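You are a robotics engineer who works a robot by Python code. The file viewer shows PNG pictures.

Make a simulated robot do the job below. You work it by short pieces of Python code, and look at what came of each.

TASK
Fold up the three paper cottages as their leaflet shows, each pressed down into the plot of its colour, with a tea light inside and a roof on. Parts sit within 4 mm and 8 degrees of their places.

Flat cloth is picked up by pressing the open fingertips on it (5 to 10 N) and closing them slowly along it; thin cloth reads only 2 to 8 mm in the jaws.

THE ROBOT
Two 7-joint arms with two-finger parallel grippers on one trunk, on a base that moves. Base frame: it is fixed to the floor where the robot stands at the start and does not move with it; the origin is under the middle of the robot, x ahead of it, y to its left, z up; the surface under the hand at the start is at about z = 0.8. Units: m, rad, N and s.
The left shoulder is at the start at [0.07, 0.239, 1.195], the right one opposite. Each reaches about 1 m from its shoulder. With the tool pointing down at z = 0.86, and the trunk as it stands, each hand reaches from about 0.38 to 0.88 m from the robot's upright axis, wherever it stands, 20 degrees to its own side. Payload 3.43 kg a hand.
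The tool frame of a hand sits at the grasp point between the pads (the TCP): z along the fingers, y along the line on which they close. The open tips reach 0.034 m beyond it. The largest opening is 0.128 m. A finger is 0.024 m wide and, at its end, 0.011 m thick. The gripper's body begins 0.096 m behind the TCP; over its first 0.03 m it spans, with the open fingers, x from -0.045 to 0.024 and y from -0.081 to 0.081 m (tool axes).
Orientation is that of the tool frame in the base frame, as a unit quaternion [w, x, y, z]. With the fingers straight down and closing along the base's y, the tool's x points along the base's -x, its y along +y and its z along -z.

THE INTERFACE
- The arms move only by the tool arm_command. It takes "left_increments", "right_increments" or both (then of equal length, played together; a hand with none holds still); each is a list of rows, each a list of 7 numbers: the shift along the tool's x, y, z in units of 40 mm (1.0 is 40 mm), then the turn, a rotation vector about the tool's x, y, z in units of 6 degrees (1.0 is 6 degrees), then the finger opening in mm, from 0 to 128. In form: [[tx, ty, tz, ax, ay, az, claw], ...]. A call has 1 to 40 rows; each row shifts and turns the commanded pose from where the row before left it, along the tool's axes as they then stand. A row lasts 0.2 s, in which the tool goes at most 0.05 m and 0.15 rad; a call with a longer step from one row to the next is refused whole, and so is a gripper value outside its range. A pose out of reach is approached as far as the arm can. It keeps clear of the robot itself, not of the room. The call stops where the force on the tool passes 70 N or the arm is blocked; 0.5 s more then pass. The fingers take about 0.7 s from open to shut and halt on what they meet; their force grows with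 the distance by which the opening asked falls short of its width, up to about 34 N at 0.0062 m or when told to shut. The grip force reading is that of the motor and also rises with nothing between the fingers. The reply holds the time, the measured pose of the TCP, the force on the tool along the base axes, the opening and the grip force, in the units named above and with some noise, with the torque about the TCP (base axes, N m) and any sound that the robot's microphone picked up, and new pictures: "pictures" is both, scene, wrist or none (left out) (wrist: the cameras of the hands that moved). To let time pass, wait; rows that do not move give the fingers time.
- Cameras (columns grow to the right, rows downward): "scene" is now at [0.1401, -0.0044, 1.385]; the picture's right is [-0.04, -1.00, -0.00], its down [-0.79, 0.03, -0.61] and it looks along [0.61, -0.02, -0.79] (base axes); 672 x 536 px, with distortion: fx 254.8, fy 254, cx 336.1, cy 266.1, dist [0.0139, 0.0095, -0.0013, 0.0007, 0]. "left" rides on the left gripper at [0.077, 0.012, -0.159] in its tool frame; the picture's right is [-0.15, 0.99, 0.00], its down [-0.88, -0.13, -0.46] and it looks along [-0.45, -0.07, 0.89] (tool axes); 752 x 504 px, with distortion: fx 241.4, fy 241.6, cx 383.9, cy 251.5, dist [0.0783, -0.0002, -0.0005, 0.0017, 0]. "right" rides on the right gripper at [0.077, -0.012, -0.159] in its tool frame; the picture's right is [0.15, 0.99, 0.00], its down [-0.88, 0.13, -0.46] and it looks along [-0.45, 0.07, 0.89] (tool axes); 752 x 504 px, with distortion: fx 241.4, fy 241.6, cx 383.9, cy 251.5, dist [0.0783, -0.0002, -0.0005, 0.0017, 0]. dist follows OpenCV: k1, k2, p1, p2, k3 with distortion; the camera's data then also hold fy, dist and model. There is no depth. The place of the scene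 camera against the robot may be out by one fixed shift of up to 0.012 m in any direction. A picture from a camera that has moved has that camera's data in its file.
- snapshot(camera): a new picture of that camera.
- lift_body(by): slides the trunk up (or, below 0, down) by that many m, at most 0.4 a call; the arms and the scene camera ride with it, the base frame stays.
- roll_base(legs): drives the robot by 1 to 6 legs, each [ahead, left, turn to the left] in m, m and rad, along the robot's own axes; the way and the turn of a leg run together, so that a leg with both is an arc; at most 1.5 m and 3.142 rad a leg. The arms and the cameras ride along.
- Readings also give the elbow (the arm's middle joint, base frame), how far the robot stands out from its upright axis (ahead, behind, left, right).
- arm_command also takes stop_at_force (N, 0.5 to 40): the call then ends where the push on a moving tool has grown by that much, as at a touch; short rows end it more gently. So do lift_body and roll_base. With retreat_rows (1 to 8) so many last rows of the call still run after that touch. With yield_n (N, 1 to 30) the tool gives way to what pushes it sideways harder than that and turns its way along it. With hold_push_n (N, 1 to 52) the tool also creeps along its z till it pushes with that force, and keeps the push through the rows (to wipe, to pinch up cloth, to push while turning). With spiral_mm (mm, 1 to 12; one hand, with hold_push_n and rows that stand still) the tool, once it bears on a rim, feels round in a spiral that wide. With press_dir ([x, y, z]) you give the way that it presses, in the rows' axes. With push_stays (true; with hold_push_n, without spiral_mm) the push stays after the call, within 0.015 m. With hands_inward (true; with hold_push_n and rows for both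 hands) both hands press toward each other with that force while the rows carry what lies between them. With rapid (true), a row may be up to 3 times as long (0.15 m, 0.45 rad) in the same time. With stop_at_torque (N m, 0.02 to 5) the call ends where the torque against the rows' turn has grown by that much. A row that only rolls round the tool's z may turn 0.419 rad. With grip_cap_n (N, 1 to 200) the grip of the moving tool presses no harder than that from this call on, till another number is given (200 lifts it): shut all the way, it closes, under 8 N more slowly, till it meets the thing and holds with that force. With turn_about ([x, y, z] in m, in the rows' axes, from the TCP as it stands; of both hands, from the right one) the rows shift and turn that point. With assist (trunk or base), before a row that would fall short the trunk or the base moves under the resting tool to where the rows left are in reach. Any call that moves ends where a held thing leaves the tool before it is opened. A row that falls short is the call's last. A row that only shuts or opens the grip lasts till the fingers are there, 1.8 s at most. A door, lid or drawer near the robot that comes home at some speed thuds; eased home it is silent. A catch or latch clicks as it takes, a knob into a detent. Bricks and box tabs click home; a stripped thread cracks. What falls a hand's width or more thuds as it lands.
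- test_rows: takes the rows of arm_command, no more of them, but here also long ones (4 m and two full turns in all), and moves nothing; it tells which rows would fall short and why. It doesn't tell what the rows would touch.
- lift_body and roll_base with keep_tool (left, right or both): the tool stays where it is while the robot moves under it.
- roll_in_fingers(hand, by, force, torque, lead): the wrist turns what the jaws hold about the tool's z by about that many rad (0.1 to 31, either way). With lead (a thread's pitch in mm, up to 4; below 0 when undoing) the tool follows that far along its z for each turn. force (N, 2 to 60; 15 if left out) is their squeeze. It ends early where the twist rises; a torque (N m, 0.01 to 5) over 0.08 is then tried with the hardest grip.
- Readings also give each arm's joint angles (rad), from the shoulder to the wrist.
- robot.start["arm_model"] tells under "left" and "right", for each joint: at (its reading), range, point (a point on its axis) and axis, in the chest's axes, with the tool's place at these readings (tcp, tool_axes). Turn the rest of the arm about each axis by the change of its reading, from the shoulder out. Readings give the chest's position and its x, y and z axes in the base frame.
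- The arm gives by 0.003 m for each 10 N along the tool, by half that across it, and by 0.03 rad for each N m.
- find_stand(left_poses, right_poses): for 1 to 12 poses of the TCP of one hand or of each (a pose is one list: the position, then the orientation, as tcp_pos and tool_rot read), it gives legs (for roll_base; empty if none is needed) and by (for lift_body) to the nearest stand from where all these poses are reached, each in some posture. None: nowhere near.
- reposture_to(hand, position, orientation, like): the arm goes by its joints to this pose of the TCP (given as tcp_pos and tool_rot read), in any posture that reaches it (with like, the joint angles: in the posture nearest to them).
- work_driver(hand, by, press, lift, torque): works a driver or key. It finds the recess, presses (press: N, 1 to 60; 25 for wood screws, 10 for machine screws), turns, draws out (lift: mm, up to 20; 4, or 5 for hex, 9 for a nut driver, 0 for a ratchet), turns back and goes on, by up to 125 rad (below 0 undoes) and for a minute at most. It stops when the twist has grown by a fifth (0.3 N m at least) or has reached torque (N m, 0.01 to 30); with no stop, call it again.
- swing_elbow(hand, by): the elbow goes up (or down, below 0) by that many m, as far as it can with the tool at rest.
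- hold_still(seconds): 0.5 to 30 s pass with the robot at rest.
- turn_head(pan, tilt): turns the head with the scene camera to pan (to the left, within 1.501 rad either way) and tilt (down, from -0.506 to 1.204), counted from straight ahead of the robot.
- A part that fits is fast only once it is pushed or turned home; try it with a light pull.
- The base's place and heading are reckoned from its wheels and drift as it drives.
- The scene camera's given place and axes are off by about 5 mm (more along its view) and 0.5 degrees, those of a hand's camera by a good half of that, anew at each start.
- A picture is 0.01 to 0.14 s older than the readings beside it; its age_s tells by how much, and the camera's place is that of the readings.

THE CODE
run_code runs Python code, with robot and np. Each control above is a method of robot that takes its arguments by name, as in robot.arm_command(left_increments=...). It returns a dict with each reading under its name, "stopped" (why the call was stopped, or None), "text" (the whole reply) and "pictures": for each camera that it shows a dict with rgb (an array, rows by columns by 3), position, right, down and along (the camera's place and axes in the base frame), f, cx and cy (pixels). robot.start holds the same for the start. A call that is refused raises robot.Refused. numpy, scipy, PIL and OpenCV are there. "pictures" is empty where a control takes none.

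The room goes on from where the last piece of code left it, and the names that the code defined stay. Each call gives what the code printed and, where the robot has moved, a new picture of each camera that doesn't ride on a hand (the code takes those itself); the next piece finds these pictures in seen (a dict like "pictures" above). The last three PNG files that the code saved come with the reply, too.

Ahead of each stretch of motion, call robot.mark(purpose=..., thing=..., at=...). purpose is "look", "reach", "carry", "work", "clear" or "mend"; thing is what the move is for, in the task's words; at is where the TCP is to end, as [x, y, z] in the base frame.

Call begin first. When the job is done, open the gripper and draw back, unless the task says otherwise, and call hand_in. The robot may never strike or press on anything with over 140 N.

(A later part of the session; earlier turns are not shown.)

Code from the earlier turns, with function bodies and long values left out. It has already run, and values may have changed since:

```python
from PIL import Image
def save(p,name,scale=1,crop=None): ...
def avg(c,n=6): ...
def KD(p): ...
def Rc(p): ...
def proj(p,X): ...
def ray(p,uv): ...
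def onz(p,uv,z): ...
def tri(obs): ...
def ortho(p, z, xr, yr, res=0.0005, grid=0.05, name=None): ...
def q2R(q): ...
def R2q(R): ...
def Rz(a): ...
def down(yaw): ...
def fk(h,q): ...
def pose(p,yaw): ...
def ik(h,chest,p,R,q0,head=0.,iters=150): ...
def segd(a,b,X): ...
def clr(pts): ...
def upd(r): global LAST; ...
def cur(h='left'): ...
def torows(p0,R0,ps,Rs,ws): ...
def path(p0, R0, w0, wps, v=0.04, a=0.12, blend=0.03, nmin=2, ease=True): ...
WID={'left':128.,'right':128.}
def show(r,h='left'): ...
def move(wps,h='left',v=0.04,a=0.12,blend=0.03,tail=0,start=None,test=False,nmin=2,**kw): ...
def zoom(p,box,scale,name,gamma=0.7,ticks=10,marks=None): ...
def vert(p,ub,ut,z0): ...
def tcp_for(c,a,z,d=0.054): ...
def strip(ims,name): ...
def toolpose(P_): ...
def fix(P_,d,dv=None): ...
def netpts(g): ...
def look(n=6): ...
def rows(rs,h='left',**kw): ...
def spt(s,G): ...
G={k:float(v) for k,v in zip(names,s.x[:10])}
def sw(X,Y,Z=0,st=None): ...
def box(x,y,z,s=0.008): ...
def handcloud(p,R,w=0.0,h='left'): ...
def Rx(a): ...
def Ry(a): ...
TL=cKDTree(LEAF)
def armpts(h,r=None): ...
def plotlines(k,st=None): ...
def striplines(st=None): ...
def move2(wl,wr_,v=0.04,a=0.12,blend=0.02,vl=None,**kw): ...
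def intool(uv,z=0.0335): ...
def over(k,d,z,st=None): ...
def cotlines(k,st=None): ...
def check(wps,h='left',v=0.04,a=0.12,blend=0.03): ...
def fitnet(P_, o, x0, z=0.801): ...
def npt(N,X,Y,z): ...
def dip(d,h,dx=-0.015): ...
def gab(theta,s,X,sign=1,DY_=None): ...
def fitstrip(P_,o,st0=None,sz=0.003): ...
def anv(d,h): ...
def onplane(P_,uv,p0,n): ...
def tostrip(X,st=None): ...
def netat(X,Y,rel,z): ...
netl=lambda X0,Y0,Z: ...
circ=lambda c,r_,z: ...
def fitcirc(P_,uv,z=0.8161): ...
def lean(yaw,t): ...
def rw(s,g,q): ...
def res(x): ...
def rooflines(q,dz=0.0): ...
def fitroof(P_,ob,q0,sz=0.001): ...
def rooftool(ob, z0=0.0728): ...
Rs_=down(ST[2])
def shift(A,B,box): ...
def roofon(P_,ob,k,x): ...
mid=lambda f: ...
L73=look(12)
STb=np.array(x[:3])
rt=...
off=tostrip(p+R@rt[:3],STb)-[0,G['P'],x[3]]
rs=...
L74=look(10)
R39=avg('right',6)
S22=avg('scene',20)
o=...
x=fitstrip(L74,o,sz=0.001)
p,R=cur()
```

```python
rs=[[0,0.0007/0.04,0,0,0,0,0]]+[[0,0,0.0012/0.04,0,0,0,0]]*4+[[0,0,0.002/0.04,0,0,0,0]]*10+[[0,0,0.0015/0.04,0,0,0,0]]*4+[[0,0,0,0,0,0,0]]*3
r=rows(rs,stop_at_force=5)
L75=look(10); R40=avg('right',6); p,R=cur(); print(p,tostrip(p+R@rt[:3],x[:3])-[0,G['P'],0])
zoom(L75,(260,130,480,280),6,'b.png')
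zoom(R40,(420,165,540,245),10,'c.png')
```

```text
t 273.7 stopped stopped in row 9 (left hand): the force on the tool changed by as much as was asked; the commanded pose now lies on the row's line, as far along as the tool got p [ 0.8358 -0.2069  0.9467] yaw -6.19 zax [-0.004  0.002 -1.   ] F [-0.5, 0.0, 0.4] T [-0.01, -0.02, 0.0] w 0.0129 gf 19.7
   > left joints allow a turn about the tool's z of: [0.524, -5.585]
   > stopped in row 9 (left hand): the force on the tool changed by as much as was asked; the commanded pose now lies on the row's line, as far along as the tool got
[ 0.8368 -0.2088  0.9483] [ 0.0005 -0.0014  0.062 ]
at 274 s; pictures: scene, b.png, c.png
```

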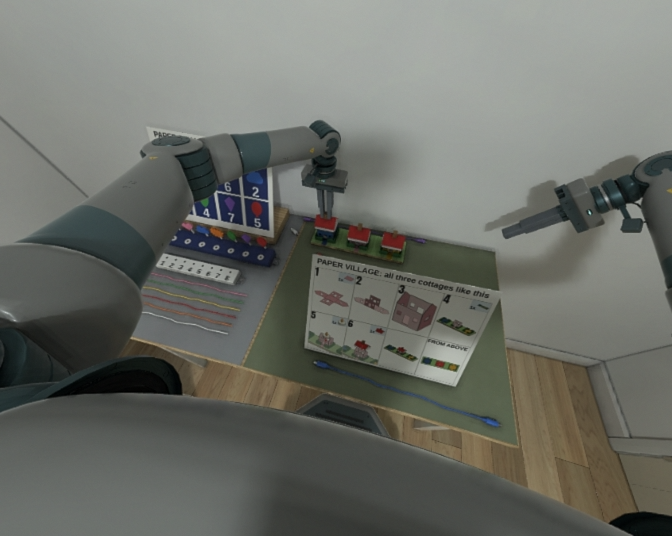

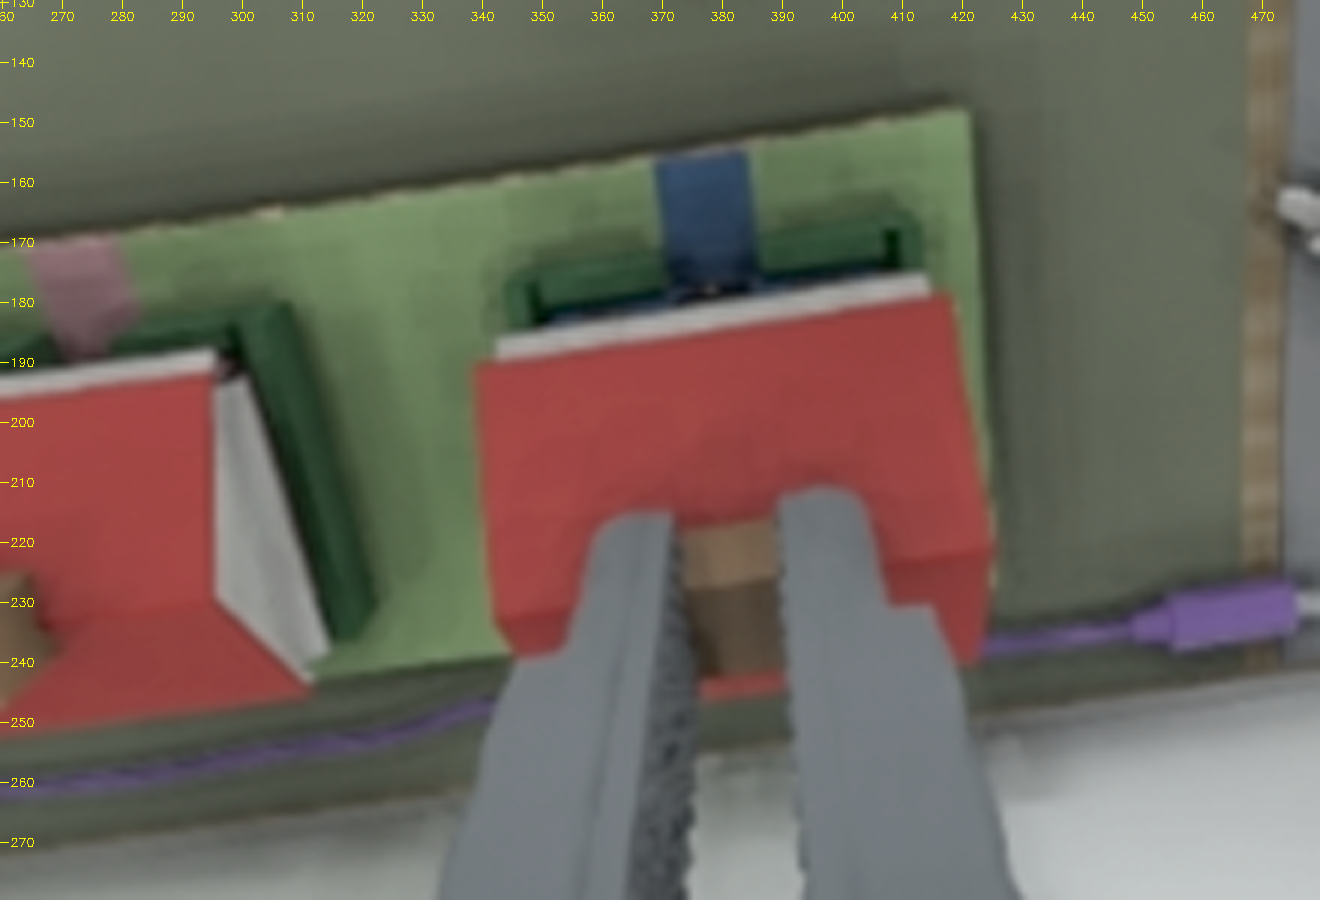

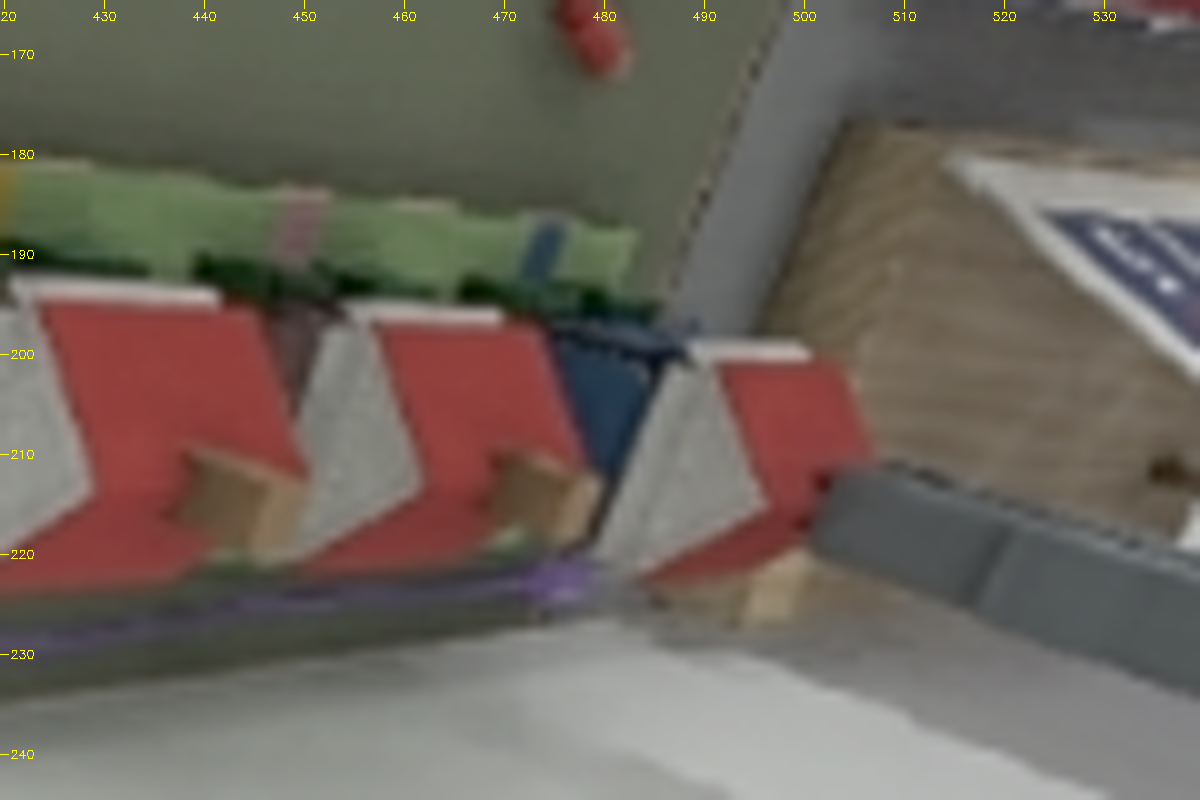

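```python
o={'-SX,SY,0':(421,148.3),'-SX,P-g,0':(368.3,156.3),'-SX,P+g,0':(384.2,154),'-ox,P-oy,H':(343.8,177),'-ox,P+oy,H':(412.7,166.7),'-SX,-g,0':(263.3,171.5),'-SX,g,0':(279,169.3),'-ox,oy,0':(307.3,180.3),'ox,oy,0':(322.3,231)}
x=fitstrip(L75,o,sz=0.001); p,R=cur(); off=tostrip(p+R@rt[:3],x[:3])-[0,G['P'],x[3]]; print(off)
dy=float(np.clip(0.0005-off[1],-0.0007,0.0007))
rs=[[0,dy/0.04,0,0,0,0,0]]+[[0,0,0.0012/0.04,0,0,0,0]]*3+[[0,0,0.002/0.04,0,0,0,0]]*8+[[0,0,0.0015/0.04,0,0,0,0]]*4+[[0,0,0,0,0,0,0]]*3
r=rows(rs,stop_at_force=5)
L76=look(10); R41=avg('right',6); p,R=cur(); print(p,tostrip(p+R@rt[:3],x[:3])-[0,G['P'],0])
zoom(L76,(260,130,480,280),6,'b.png')
zoom(R41,(420,165,540,245),10,'c.png')
```

```text
strip [ 0.8243 -0.3288 -6.1812  0.0008] cost 4.3 19
[0.0002 0.0006 0.0612]
t 275.8 stopped stopped in row 5 (left hand): the force on the tool changed by as much as was asked; the commanded pose now lies on the row's line, as far along as the tool got p [ 0.8361 -0.2069  0.9466] yaw -6.19 zax [-0.004  0.002 -1.   ] F [0.0, -0.5, -0.5] T [0.0, 0.02, -0.01] w 0.0129 gf 19.5
   > left joints allow a turn about the tool's z of: [0.524, -5.585]
   > stopped in row 5 (left hand): the force on the tool changed by as much as was asked; the commanded pose now lies on the row's line, as far along as the tool got
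[ 0.837  -0.2086  0.9482] [0.0003 0.0008 0.0619]
at 276 s; pictures: scene, b.png, c.png
```

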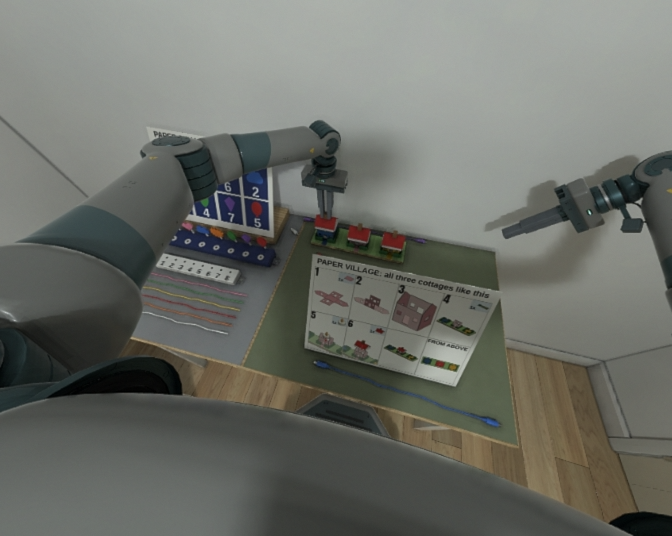

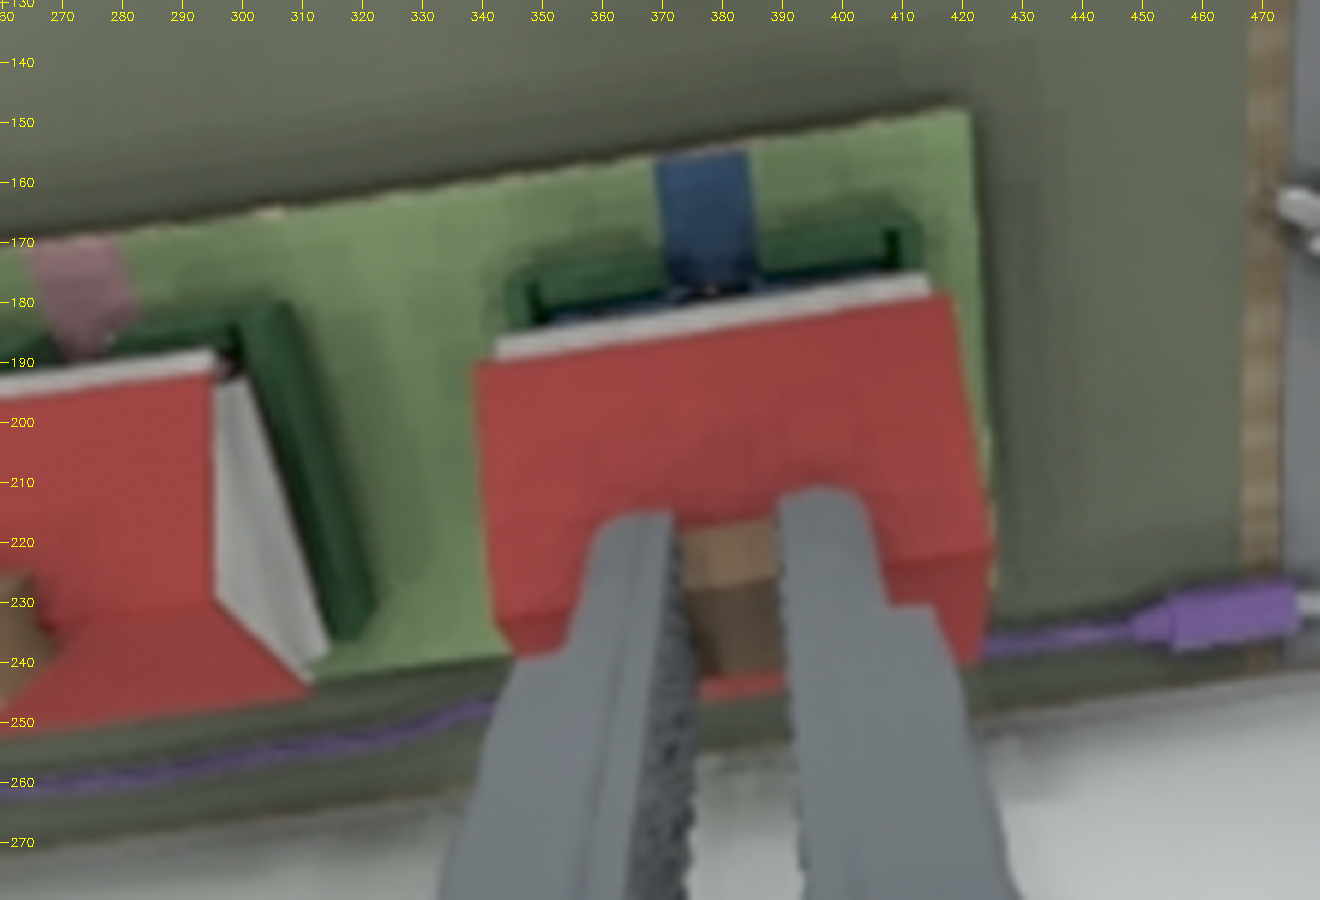

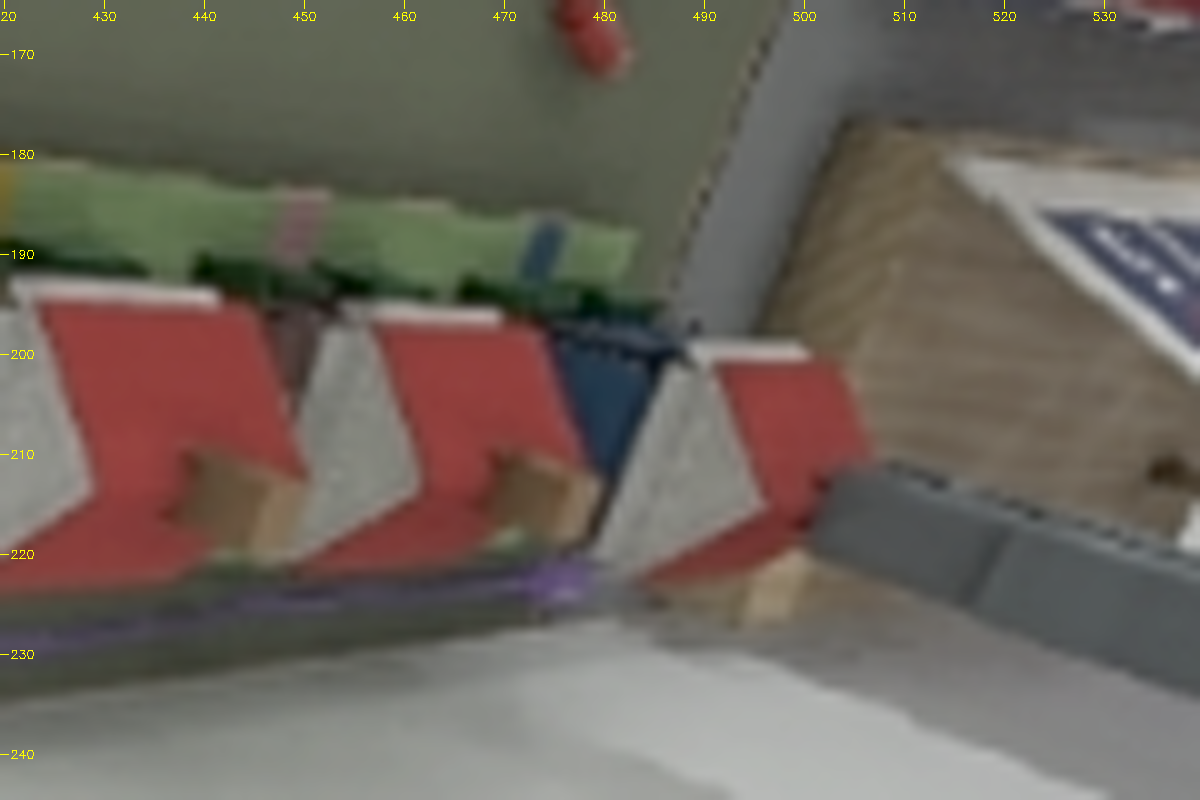

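```python
robot.mark(purpose='work',thing='roof',at=list(map(float,over(1,0,0.924))))
rs=[[0,-0.001/0.04,0,0,0,0,0]]+[[0,0,0.0012/0.04,0,0,0,0]]*3+[[0,0.0002/0.04,0.002/0.04,0,0,0,0]]*2+[[0,0,0.002/0.04,0,0,0,0]]*6+[[0,0,0.0015/0.04,0,0,0,0]]*4+[[0,0,0,0,0,0,0]]*3
r=rows(rs,stop_at_force=5)
L77=look(10); R42=avg('right',6); p,R=cur(); print(p,tostrip(p+R@rt[:3],x[:3])-[0,G['P'],0])
zoom(L77,(260,130,480,280),6,'b.png')
zoom(R42,(420,165,540,245),10,'c.png')
```

```text
t 280.1 stopped stopped in row 17 (left hand): the force on the tool changed by as much as was asked; the commanded pose now lies on the row's line, as far along as the tool got p [ 0.8364 -0.2071  0.9239] yaw -6.19 zax [-0.004  0.002 -1.   ] F [-0.3, -0.1, 1.0] T [0.05, -0.01, 0.0] w 0.0129 gf 19.9
   > left joints allow a turn about the tool's z of: [0.524, -5.585]
   > stopped in row 17 (left hand): the force on the tool changed by as much as was asked; the commanded pose now lies on the row's line, as far along as the tool got
[ 0.8366 -0.209   0.9243] [-0.0001  0.0004  0.038 ]
at 280 s; pictures: scene, b.png, c.png
```

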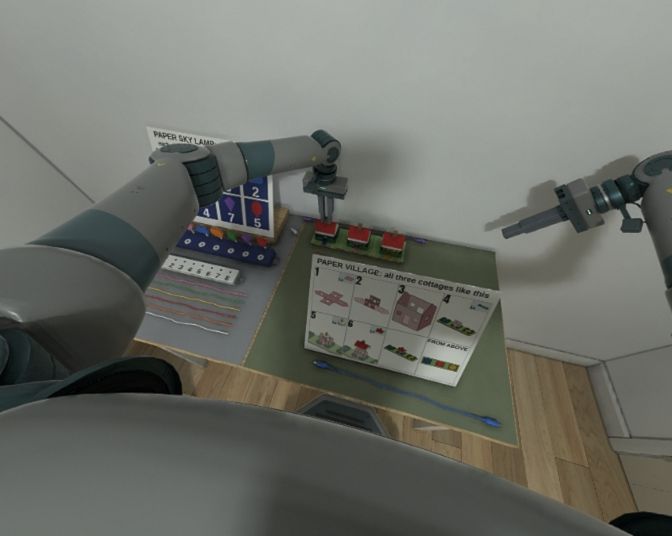

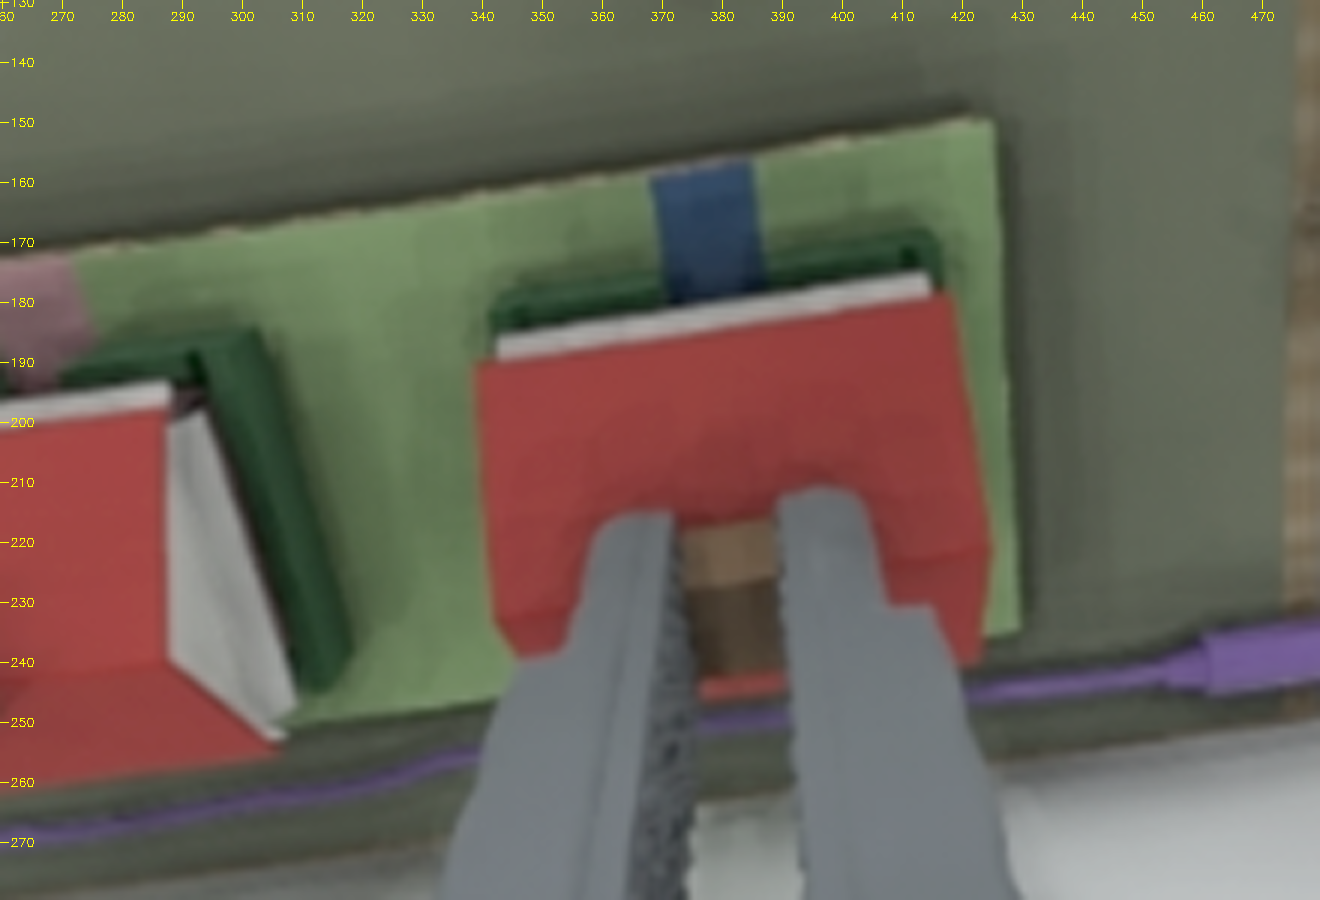

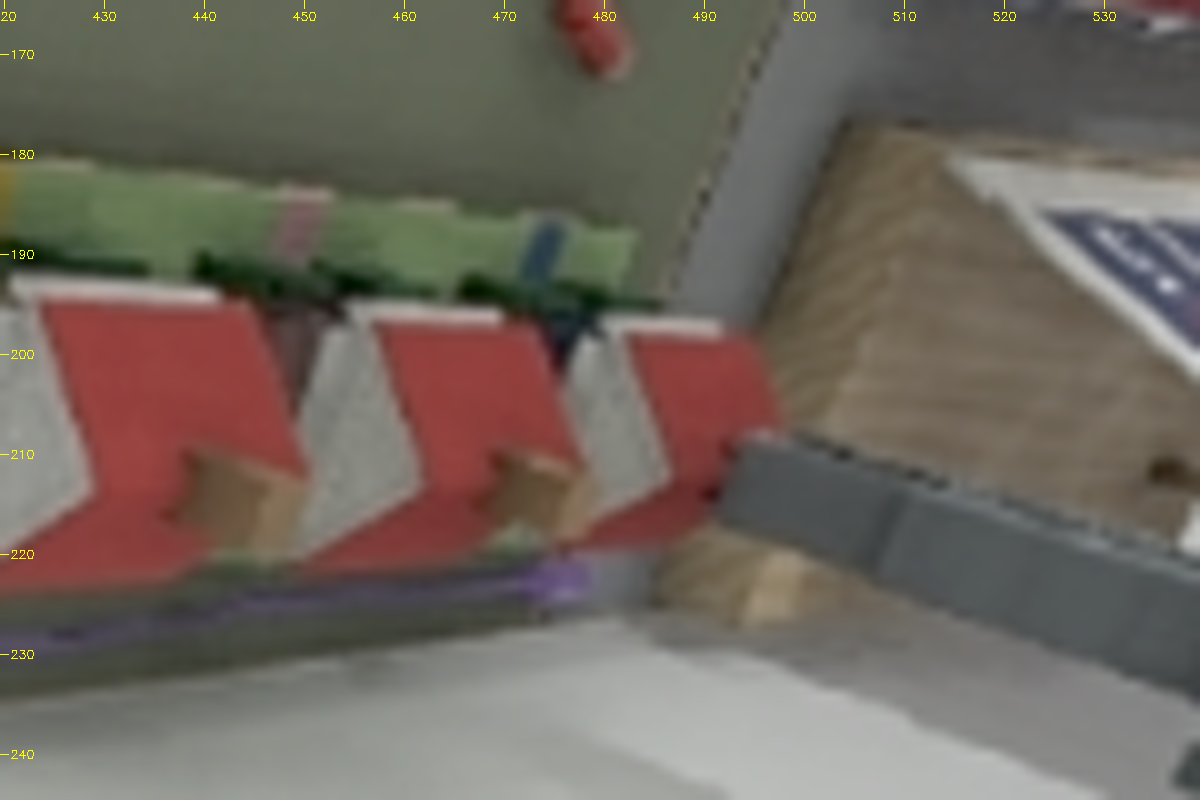

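```python
r=rows([[0,0,0.0015/0.04,0,0,0,0]]*3+[[0,0,0,0,0,0,0]]*3,stop_at_force=14)
R43=avg('right',8); print(shift(R42,R43,(478,197,491,217)))
F=r['left_ft_force'][2]; p,R=cur()
if F>5 and p[2]<0.9255:
    robot.mark(purpose='clear',thing='roof',at=list(map(float,p+[0,0,0.04])))
    r=rows([[0,0,-0.0045/0.04,0,0,0,0],[0,0,0,0,0,0,26]],grip_cap_n=200)
    r=rows([[0,0,-d/0.04,0,0,0,w] for d,w in ((0.005,28),(0.012,32),(0.015,40),(0.008,48))])
L78=look(10); R44=avg('right',8); p,R=cur(); print(p)
zoom(L78,(310,130,460,260),7,'b.png')
zoom(L78,(100,120,470,300),4,'a.png')
zoom(R44,(395,165,515,245),10,'c.png')
```

```text
t 281.4 stopped None p [ 0.8365 -0.207   0.9238] yaw -6.19 zax [-0.004  0.002 -1.   ] F [-1.0, -0.4, 9.3] T [0.04, 0.02, 0.01] w 0.0129 gf 19.7
   > left joints allow a turn about the tool's z of: [0.524, -5.585]
[-0.1745  0.2023]
t 282.3 stopped None p [ 0.8363 -0.2069  0.9239] yaw -6.19 zax [-0.004  0.002 -1.   ] F [0.7, 0.5, -1.1] T [-0.01, 0.0, 0.02] w 0.026 gf 0.1
   > left joints allow a turn about the tool's z of: [0.524, -5.585]
t 283.6 stopped None p [ 0.8372 -0.208   0.9641] yaw -6.19 zax [-0.004  0.004 -1.   ] F [-0.5, -0.1, 0.1] T [-0.01, -0.02, 0.0] w 0.0479 gf 0.0
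   > left joints allow a turn about the tool's z of: [0.524, -5.585]
[ 0.836  -0.2093  0.9658]
at 284 s; pictures: scene, b.png, a.png, c.png
```

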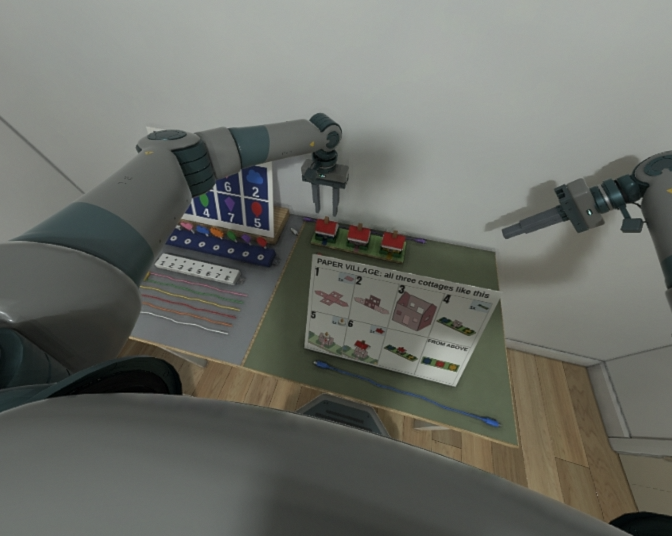

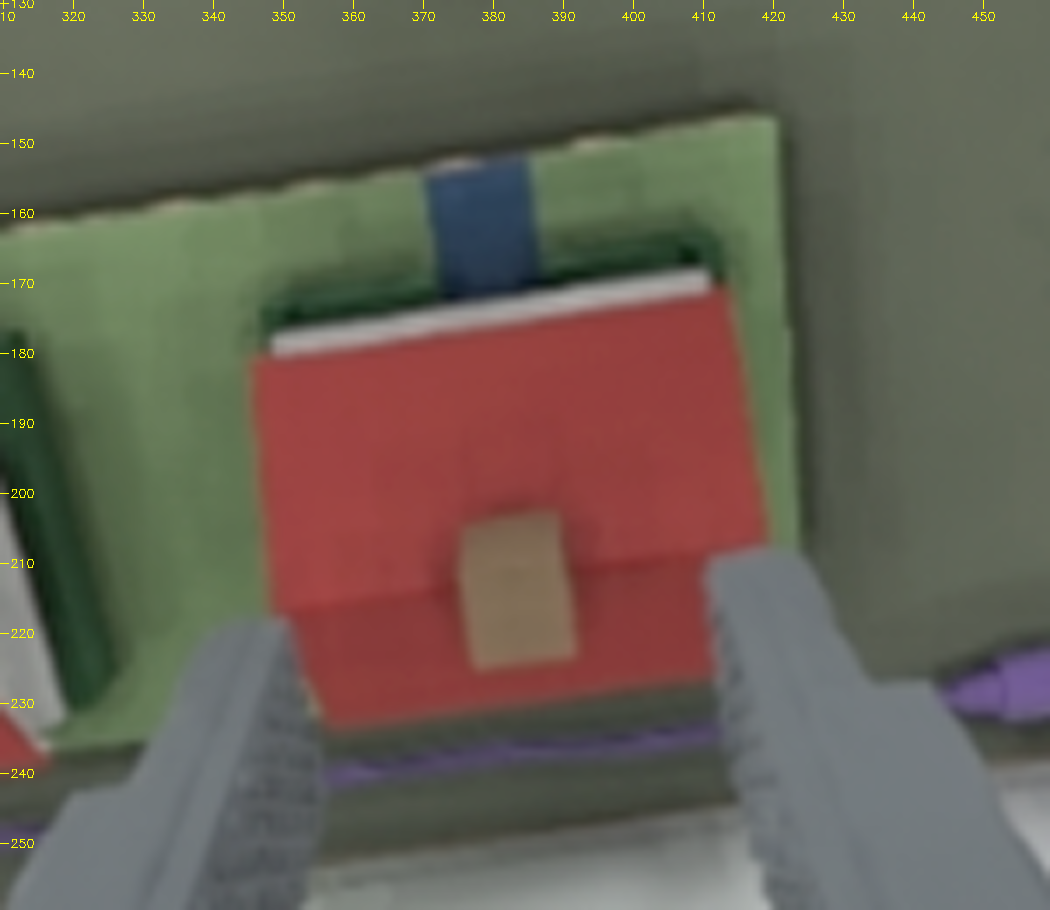

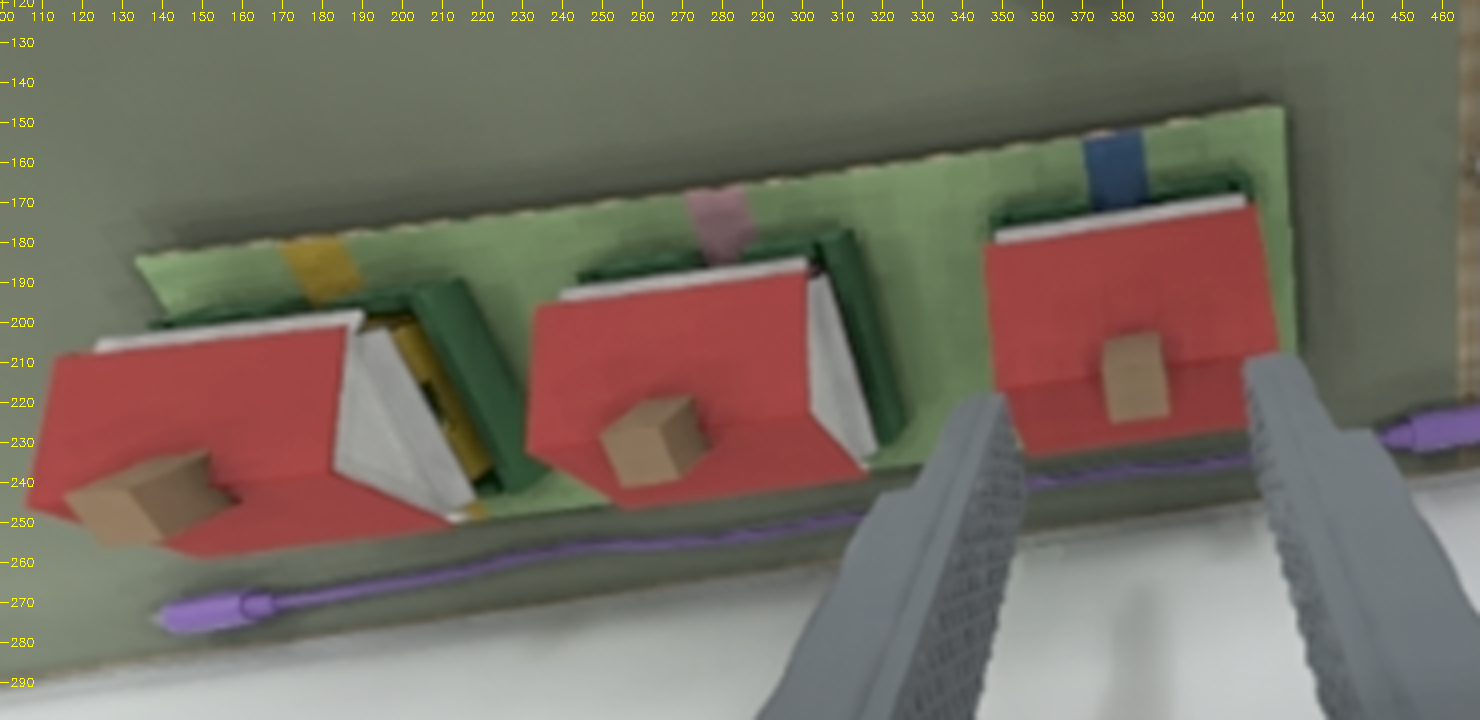

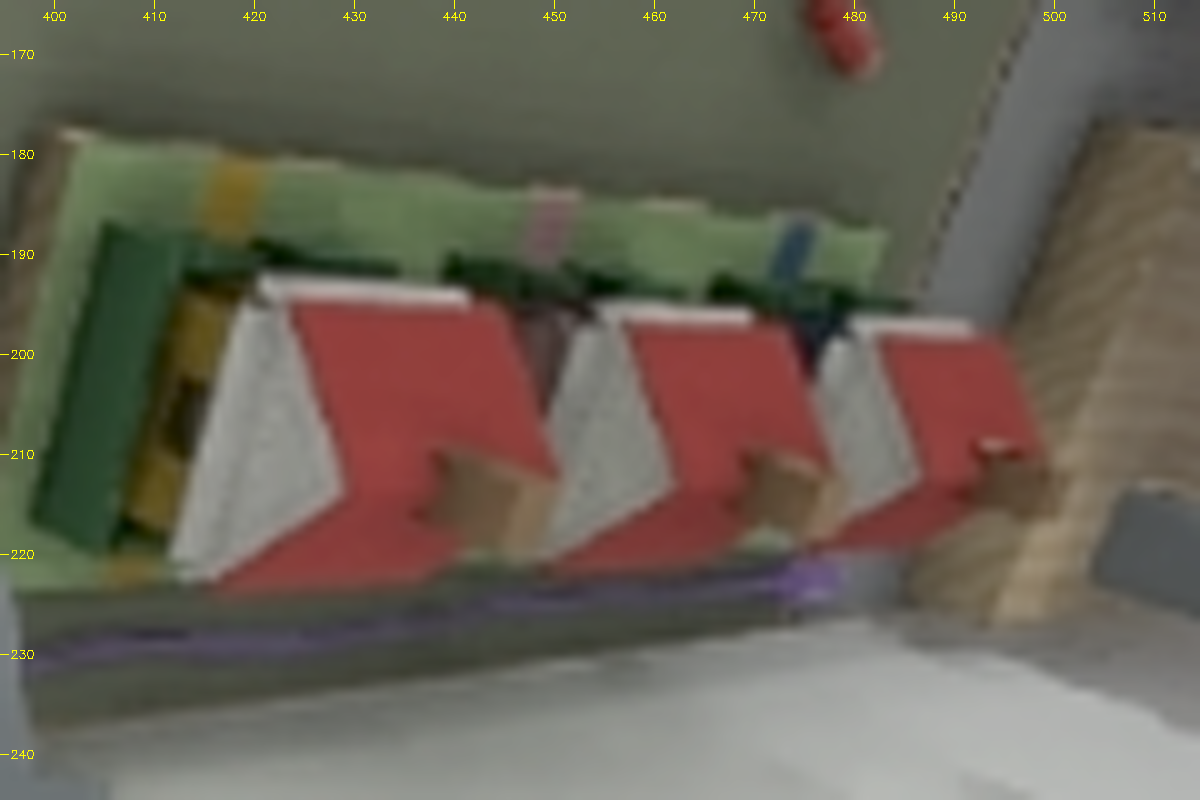

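```python
o={'-SX,SY,0':(420.5,146.7),'-SX,P-g,0':(370,154),'-SX,P+g,0':(385.3,151.7),'-ox,P-oy,H':(346.7,174.3),'-ox,P+oy,H':(412.3,164.5),'-SX,-g,0':(270.5,167.7),'-SX,g,0':(285,165.7),'-ox,oy,0':(312,176.7),'ox,oy,0':(326,225.3),'-SX,-SY,0':(133,184),'-SX,-P-g,0':(169,180),'-SX,-P+g,0':(184.3,178)}
x=fitstrip(L78,o,sz=0.001)
roofon(L78,{'-a,-b,he':(345.3,180.5),'-a,b,he':(413.3,170.7),'0,b,hr':(419.3,207.3),'0,-b,hr':(348.3,217),'a,-b,he':(356.3,234),'cx,cy,hc':(391.8,223.3),'cx,-cy,hc':(377.3,225.3),'-sa,-sb,h0':(348.3,177.3),'-sa,sb,h0':(410.5,168)},1,x)
roofon(L78,{'-a,-b,he':(233.3,196),'-a,b,he':(301,187.3),'0,b,hr':(302,223),'0,-b,hr':(230.7,232),'a,b,he':(317,238.3),'a,-b,he':(255,246.7)},0,x)
roofon(L78,{'-a,-b,he':(113.7,208.3),'-a,b,he':(186.3,201),'0,b,hr':(182.7,237),'0,-b,hr':(105.5,246),'a,b,he':(214,251.5),'a,-b,he':(148.7,259)},-1,x)
wps=[(np.array([0.80,-0.195,0.99]),Rs_,70),(np.array([0.68,-0.12,1.02]),Rs_,100)]
check(wps,v=0.03,blend=0.02)
p0,R0=cur(); ps,Rs,ws=path(p0,R0,WID['left'],wps,0.03,0.12,0.02); rl=torows(p0,R0,ps,Rs,ws)
rr=[[0,0,0,0,0,0,float(w)] for w in np.minimum(100,np.linspace(20,140,len(rl)))]
print(len(rl),robot.test_rows(left_increments=rl,right_increments=rr)['text'])
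pr,Rr_=cur('right'); C=handcloud(pr,Rr_,0.1,'right'); print('right hand: wall',(0.942+0.09*C[:,1]-C[:,0]).min(),'leaflet',TL.query(C)[0].min(),'lowest',C[:,2].min())
```

```text
strip [ 0.8226 -0.3276 -6.4962  0.0008] cost 4.3 25
roof off plot centre [0.0003 0.0002 0.0394] turn 0.15 cost 2.6
roof off plot centre [0.0003 0.0018 0.0402] turn 0.09 cost 2.0
roof off plot centre [-0.      0.002   0.0396] turn -0.45 cost 1.9
min clearance: leaflet, poster, wall, other hand, arm axis-leaflet, arm axis-poster [0.097 0.094 0.041 0.423 0.248 0.216] ik err 0.0 q [ 1.31  0.87 -1.51  1.88 -1.77  1.49 -2.15]
9 every row is in reach
9 every row is in reach
right hand: wall 0.06327093617733626 leaflet 0.21042716094770725 lowest 0.9719732871270307
at 284 s; pictures: scene
```

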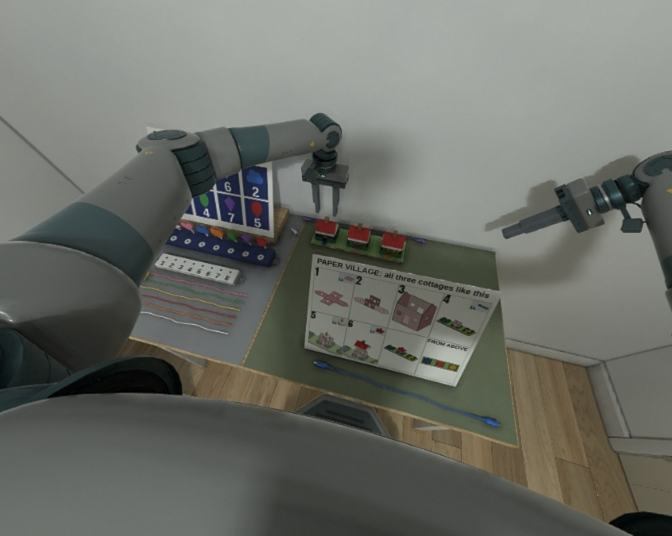

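```python
robot.mark(purpose='clear',thing='cottages',at=[0.68,-0.12,1.02])
r=upd(robot.arm_command(left_increments=[[float(v) for v in x_] for x_ in rl],right_increments=rr)); WID['left']=100.; WID['right']=100.; show(r); show(r,'right')
L79=look(10); S23=avg('scene',20); R45=avg('right',8)
zoom(S23,(300,205,420,275),11,'a.png',gamma=0.6)
Image.fromarray(L79['rgb']).save('b.png')
zoom(R45,(380,150,530,250),8,'c.png')
```

```text
t 287.1 stopped None p [ 0.6822 -0.1189  1.0168] yaw -6.19 zax [-0.002 -0.004 -1.   ] F [0.0, 0.2, 0.1] T [0.02, 0.0, 0.01] w 0.0995 gf 0.0
   > left joints allow a turn about the tool's z of: [0.873, -5.236]
   > right joints allow a turn about the tool's z of: [5.934, 0.0]
t 287.1 stopped None p [ 0.7481 -0.7406  1.038 ] yaw -1.17 zax [ 0.01   0.649 -0.76 ] F [0.3, -0.3, -0.6] T [0.0, -0.02, -0.02] w 0.0996 gf 0.0
   > left joints allow a turn about the tool's z of: [0.873, -5.236]
   > right joints allow a turn about the tool's z of: [5.934, 0.0]
at 287 s; pictures: scene, a.png, b.png, c.png
```

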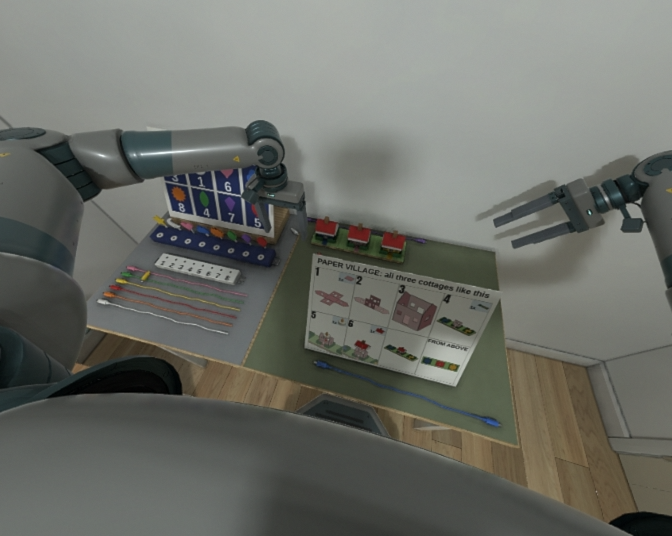

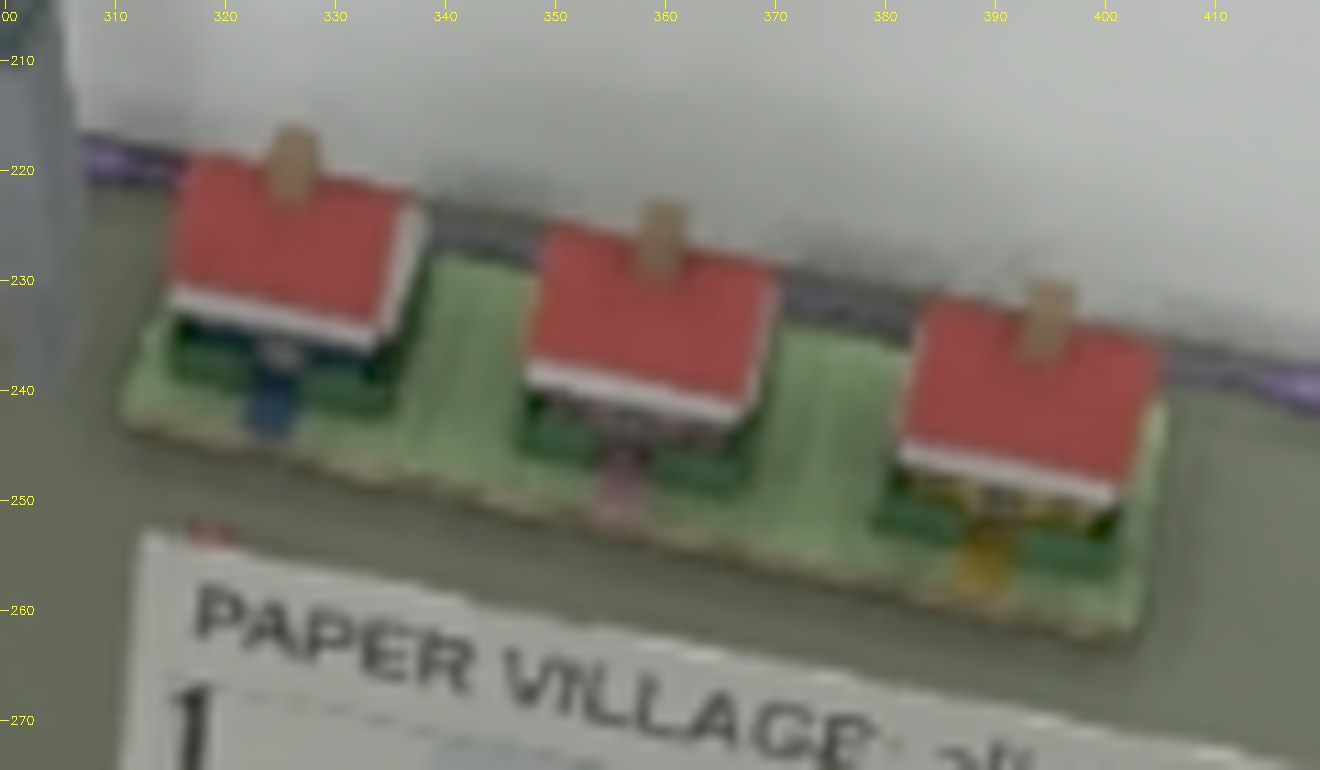

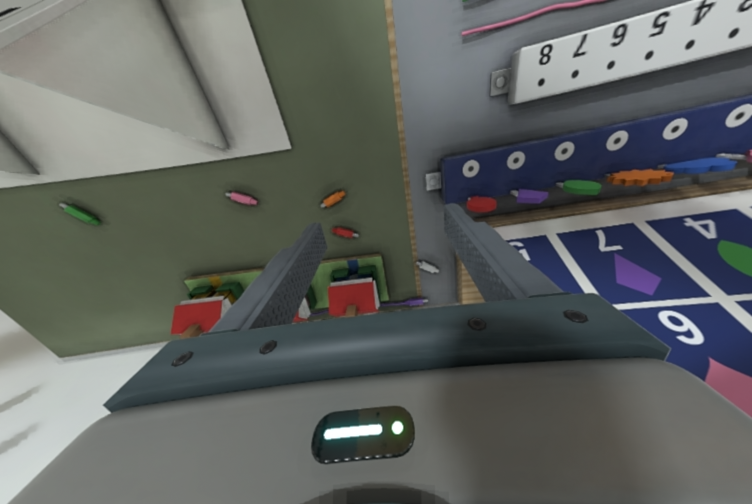

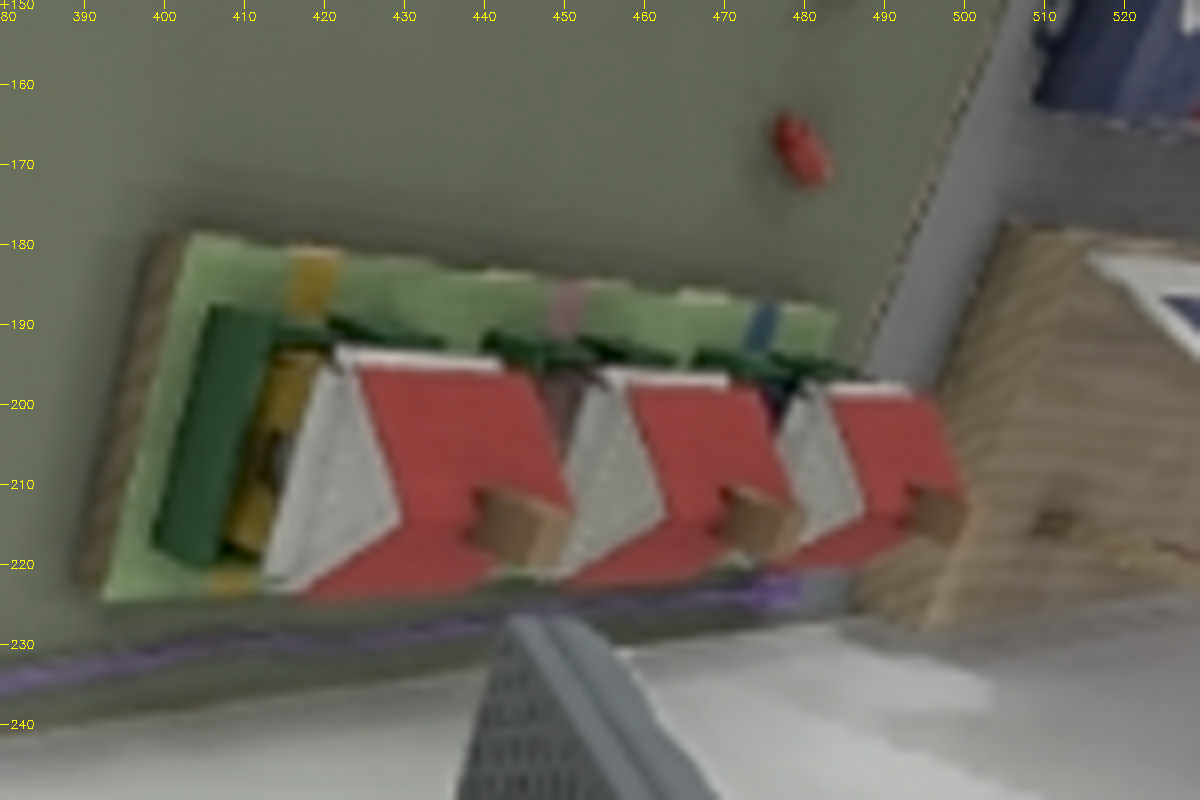

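Request:
hand_in()

```text
Handed in.
```

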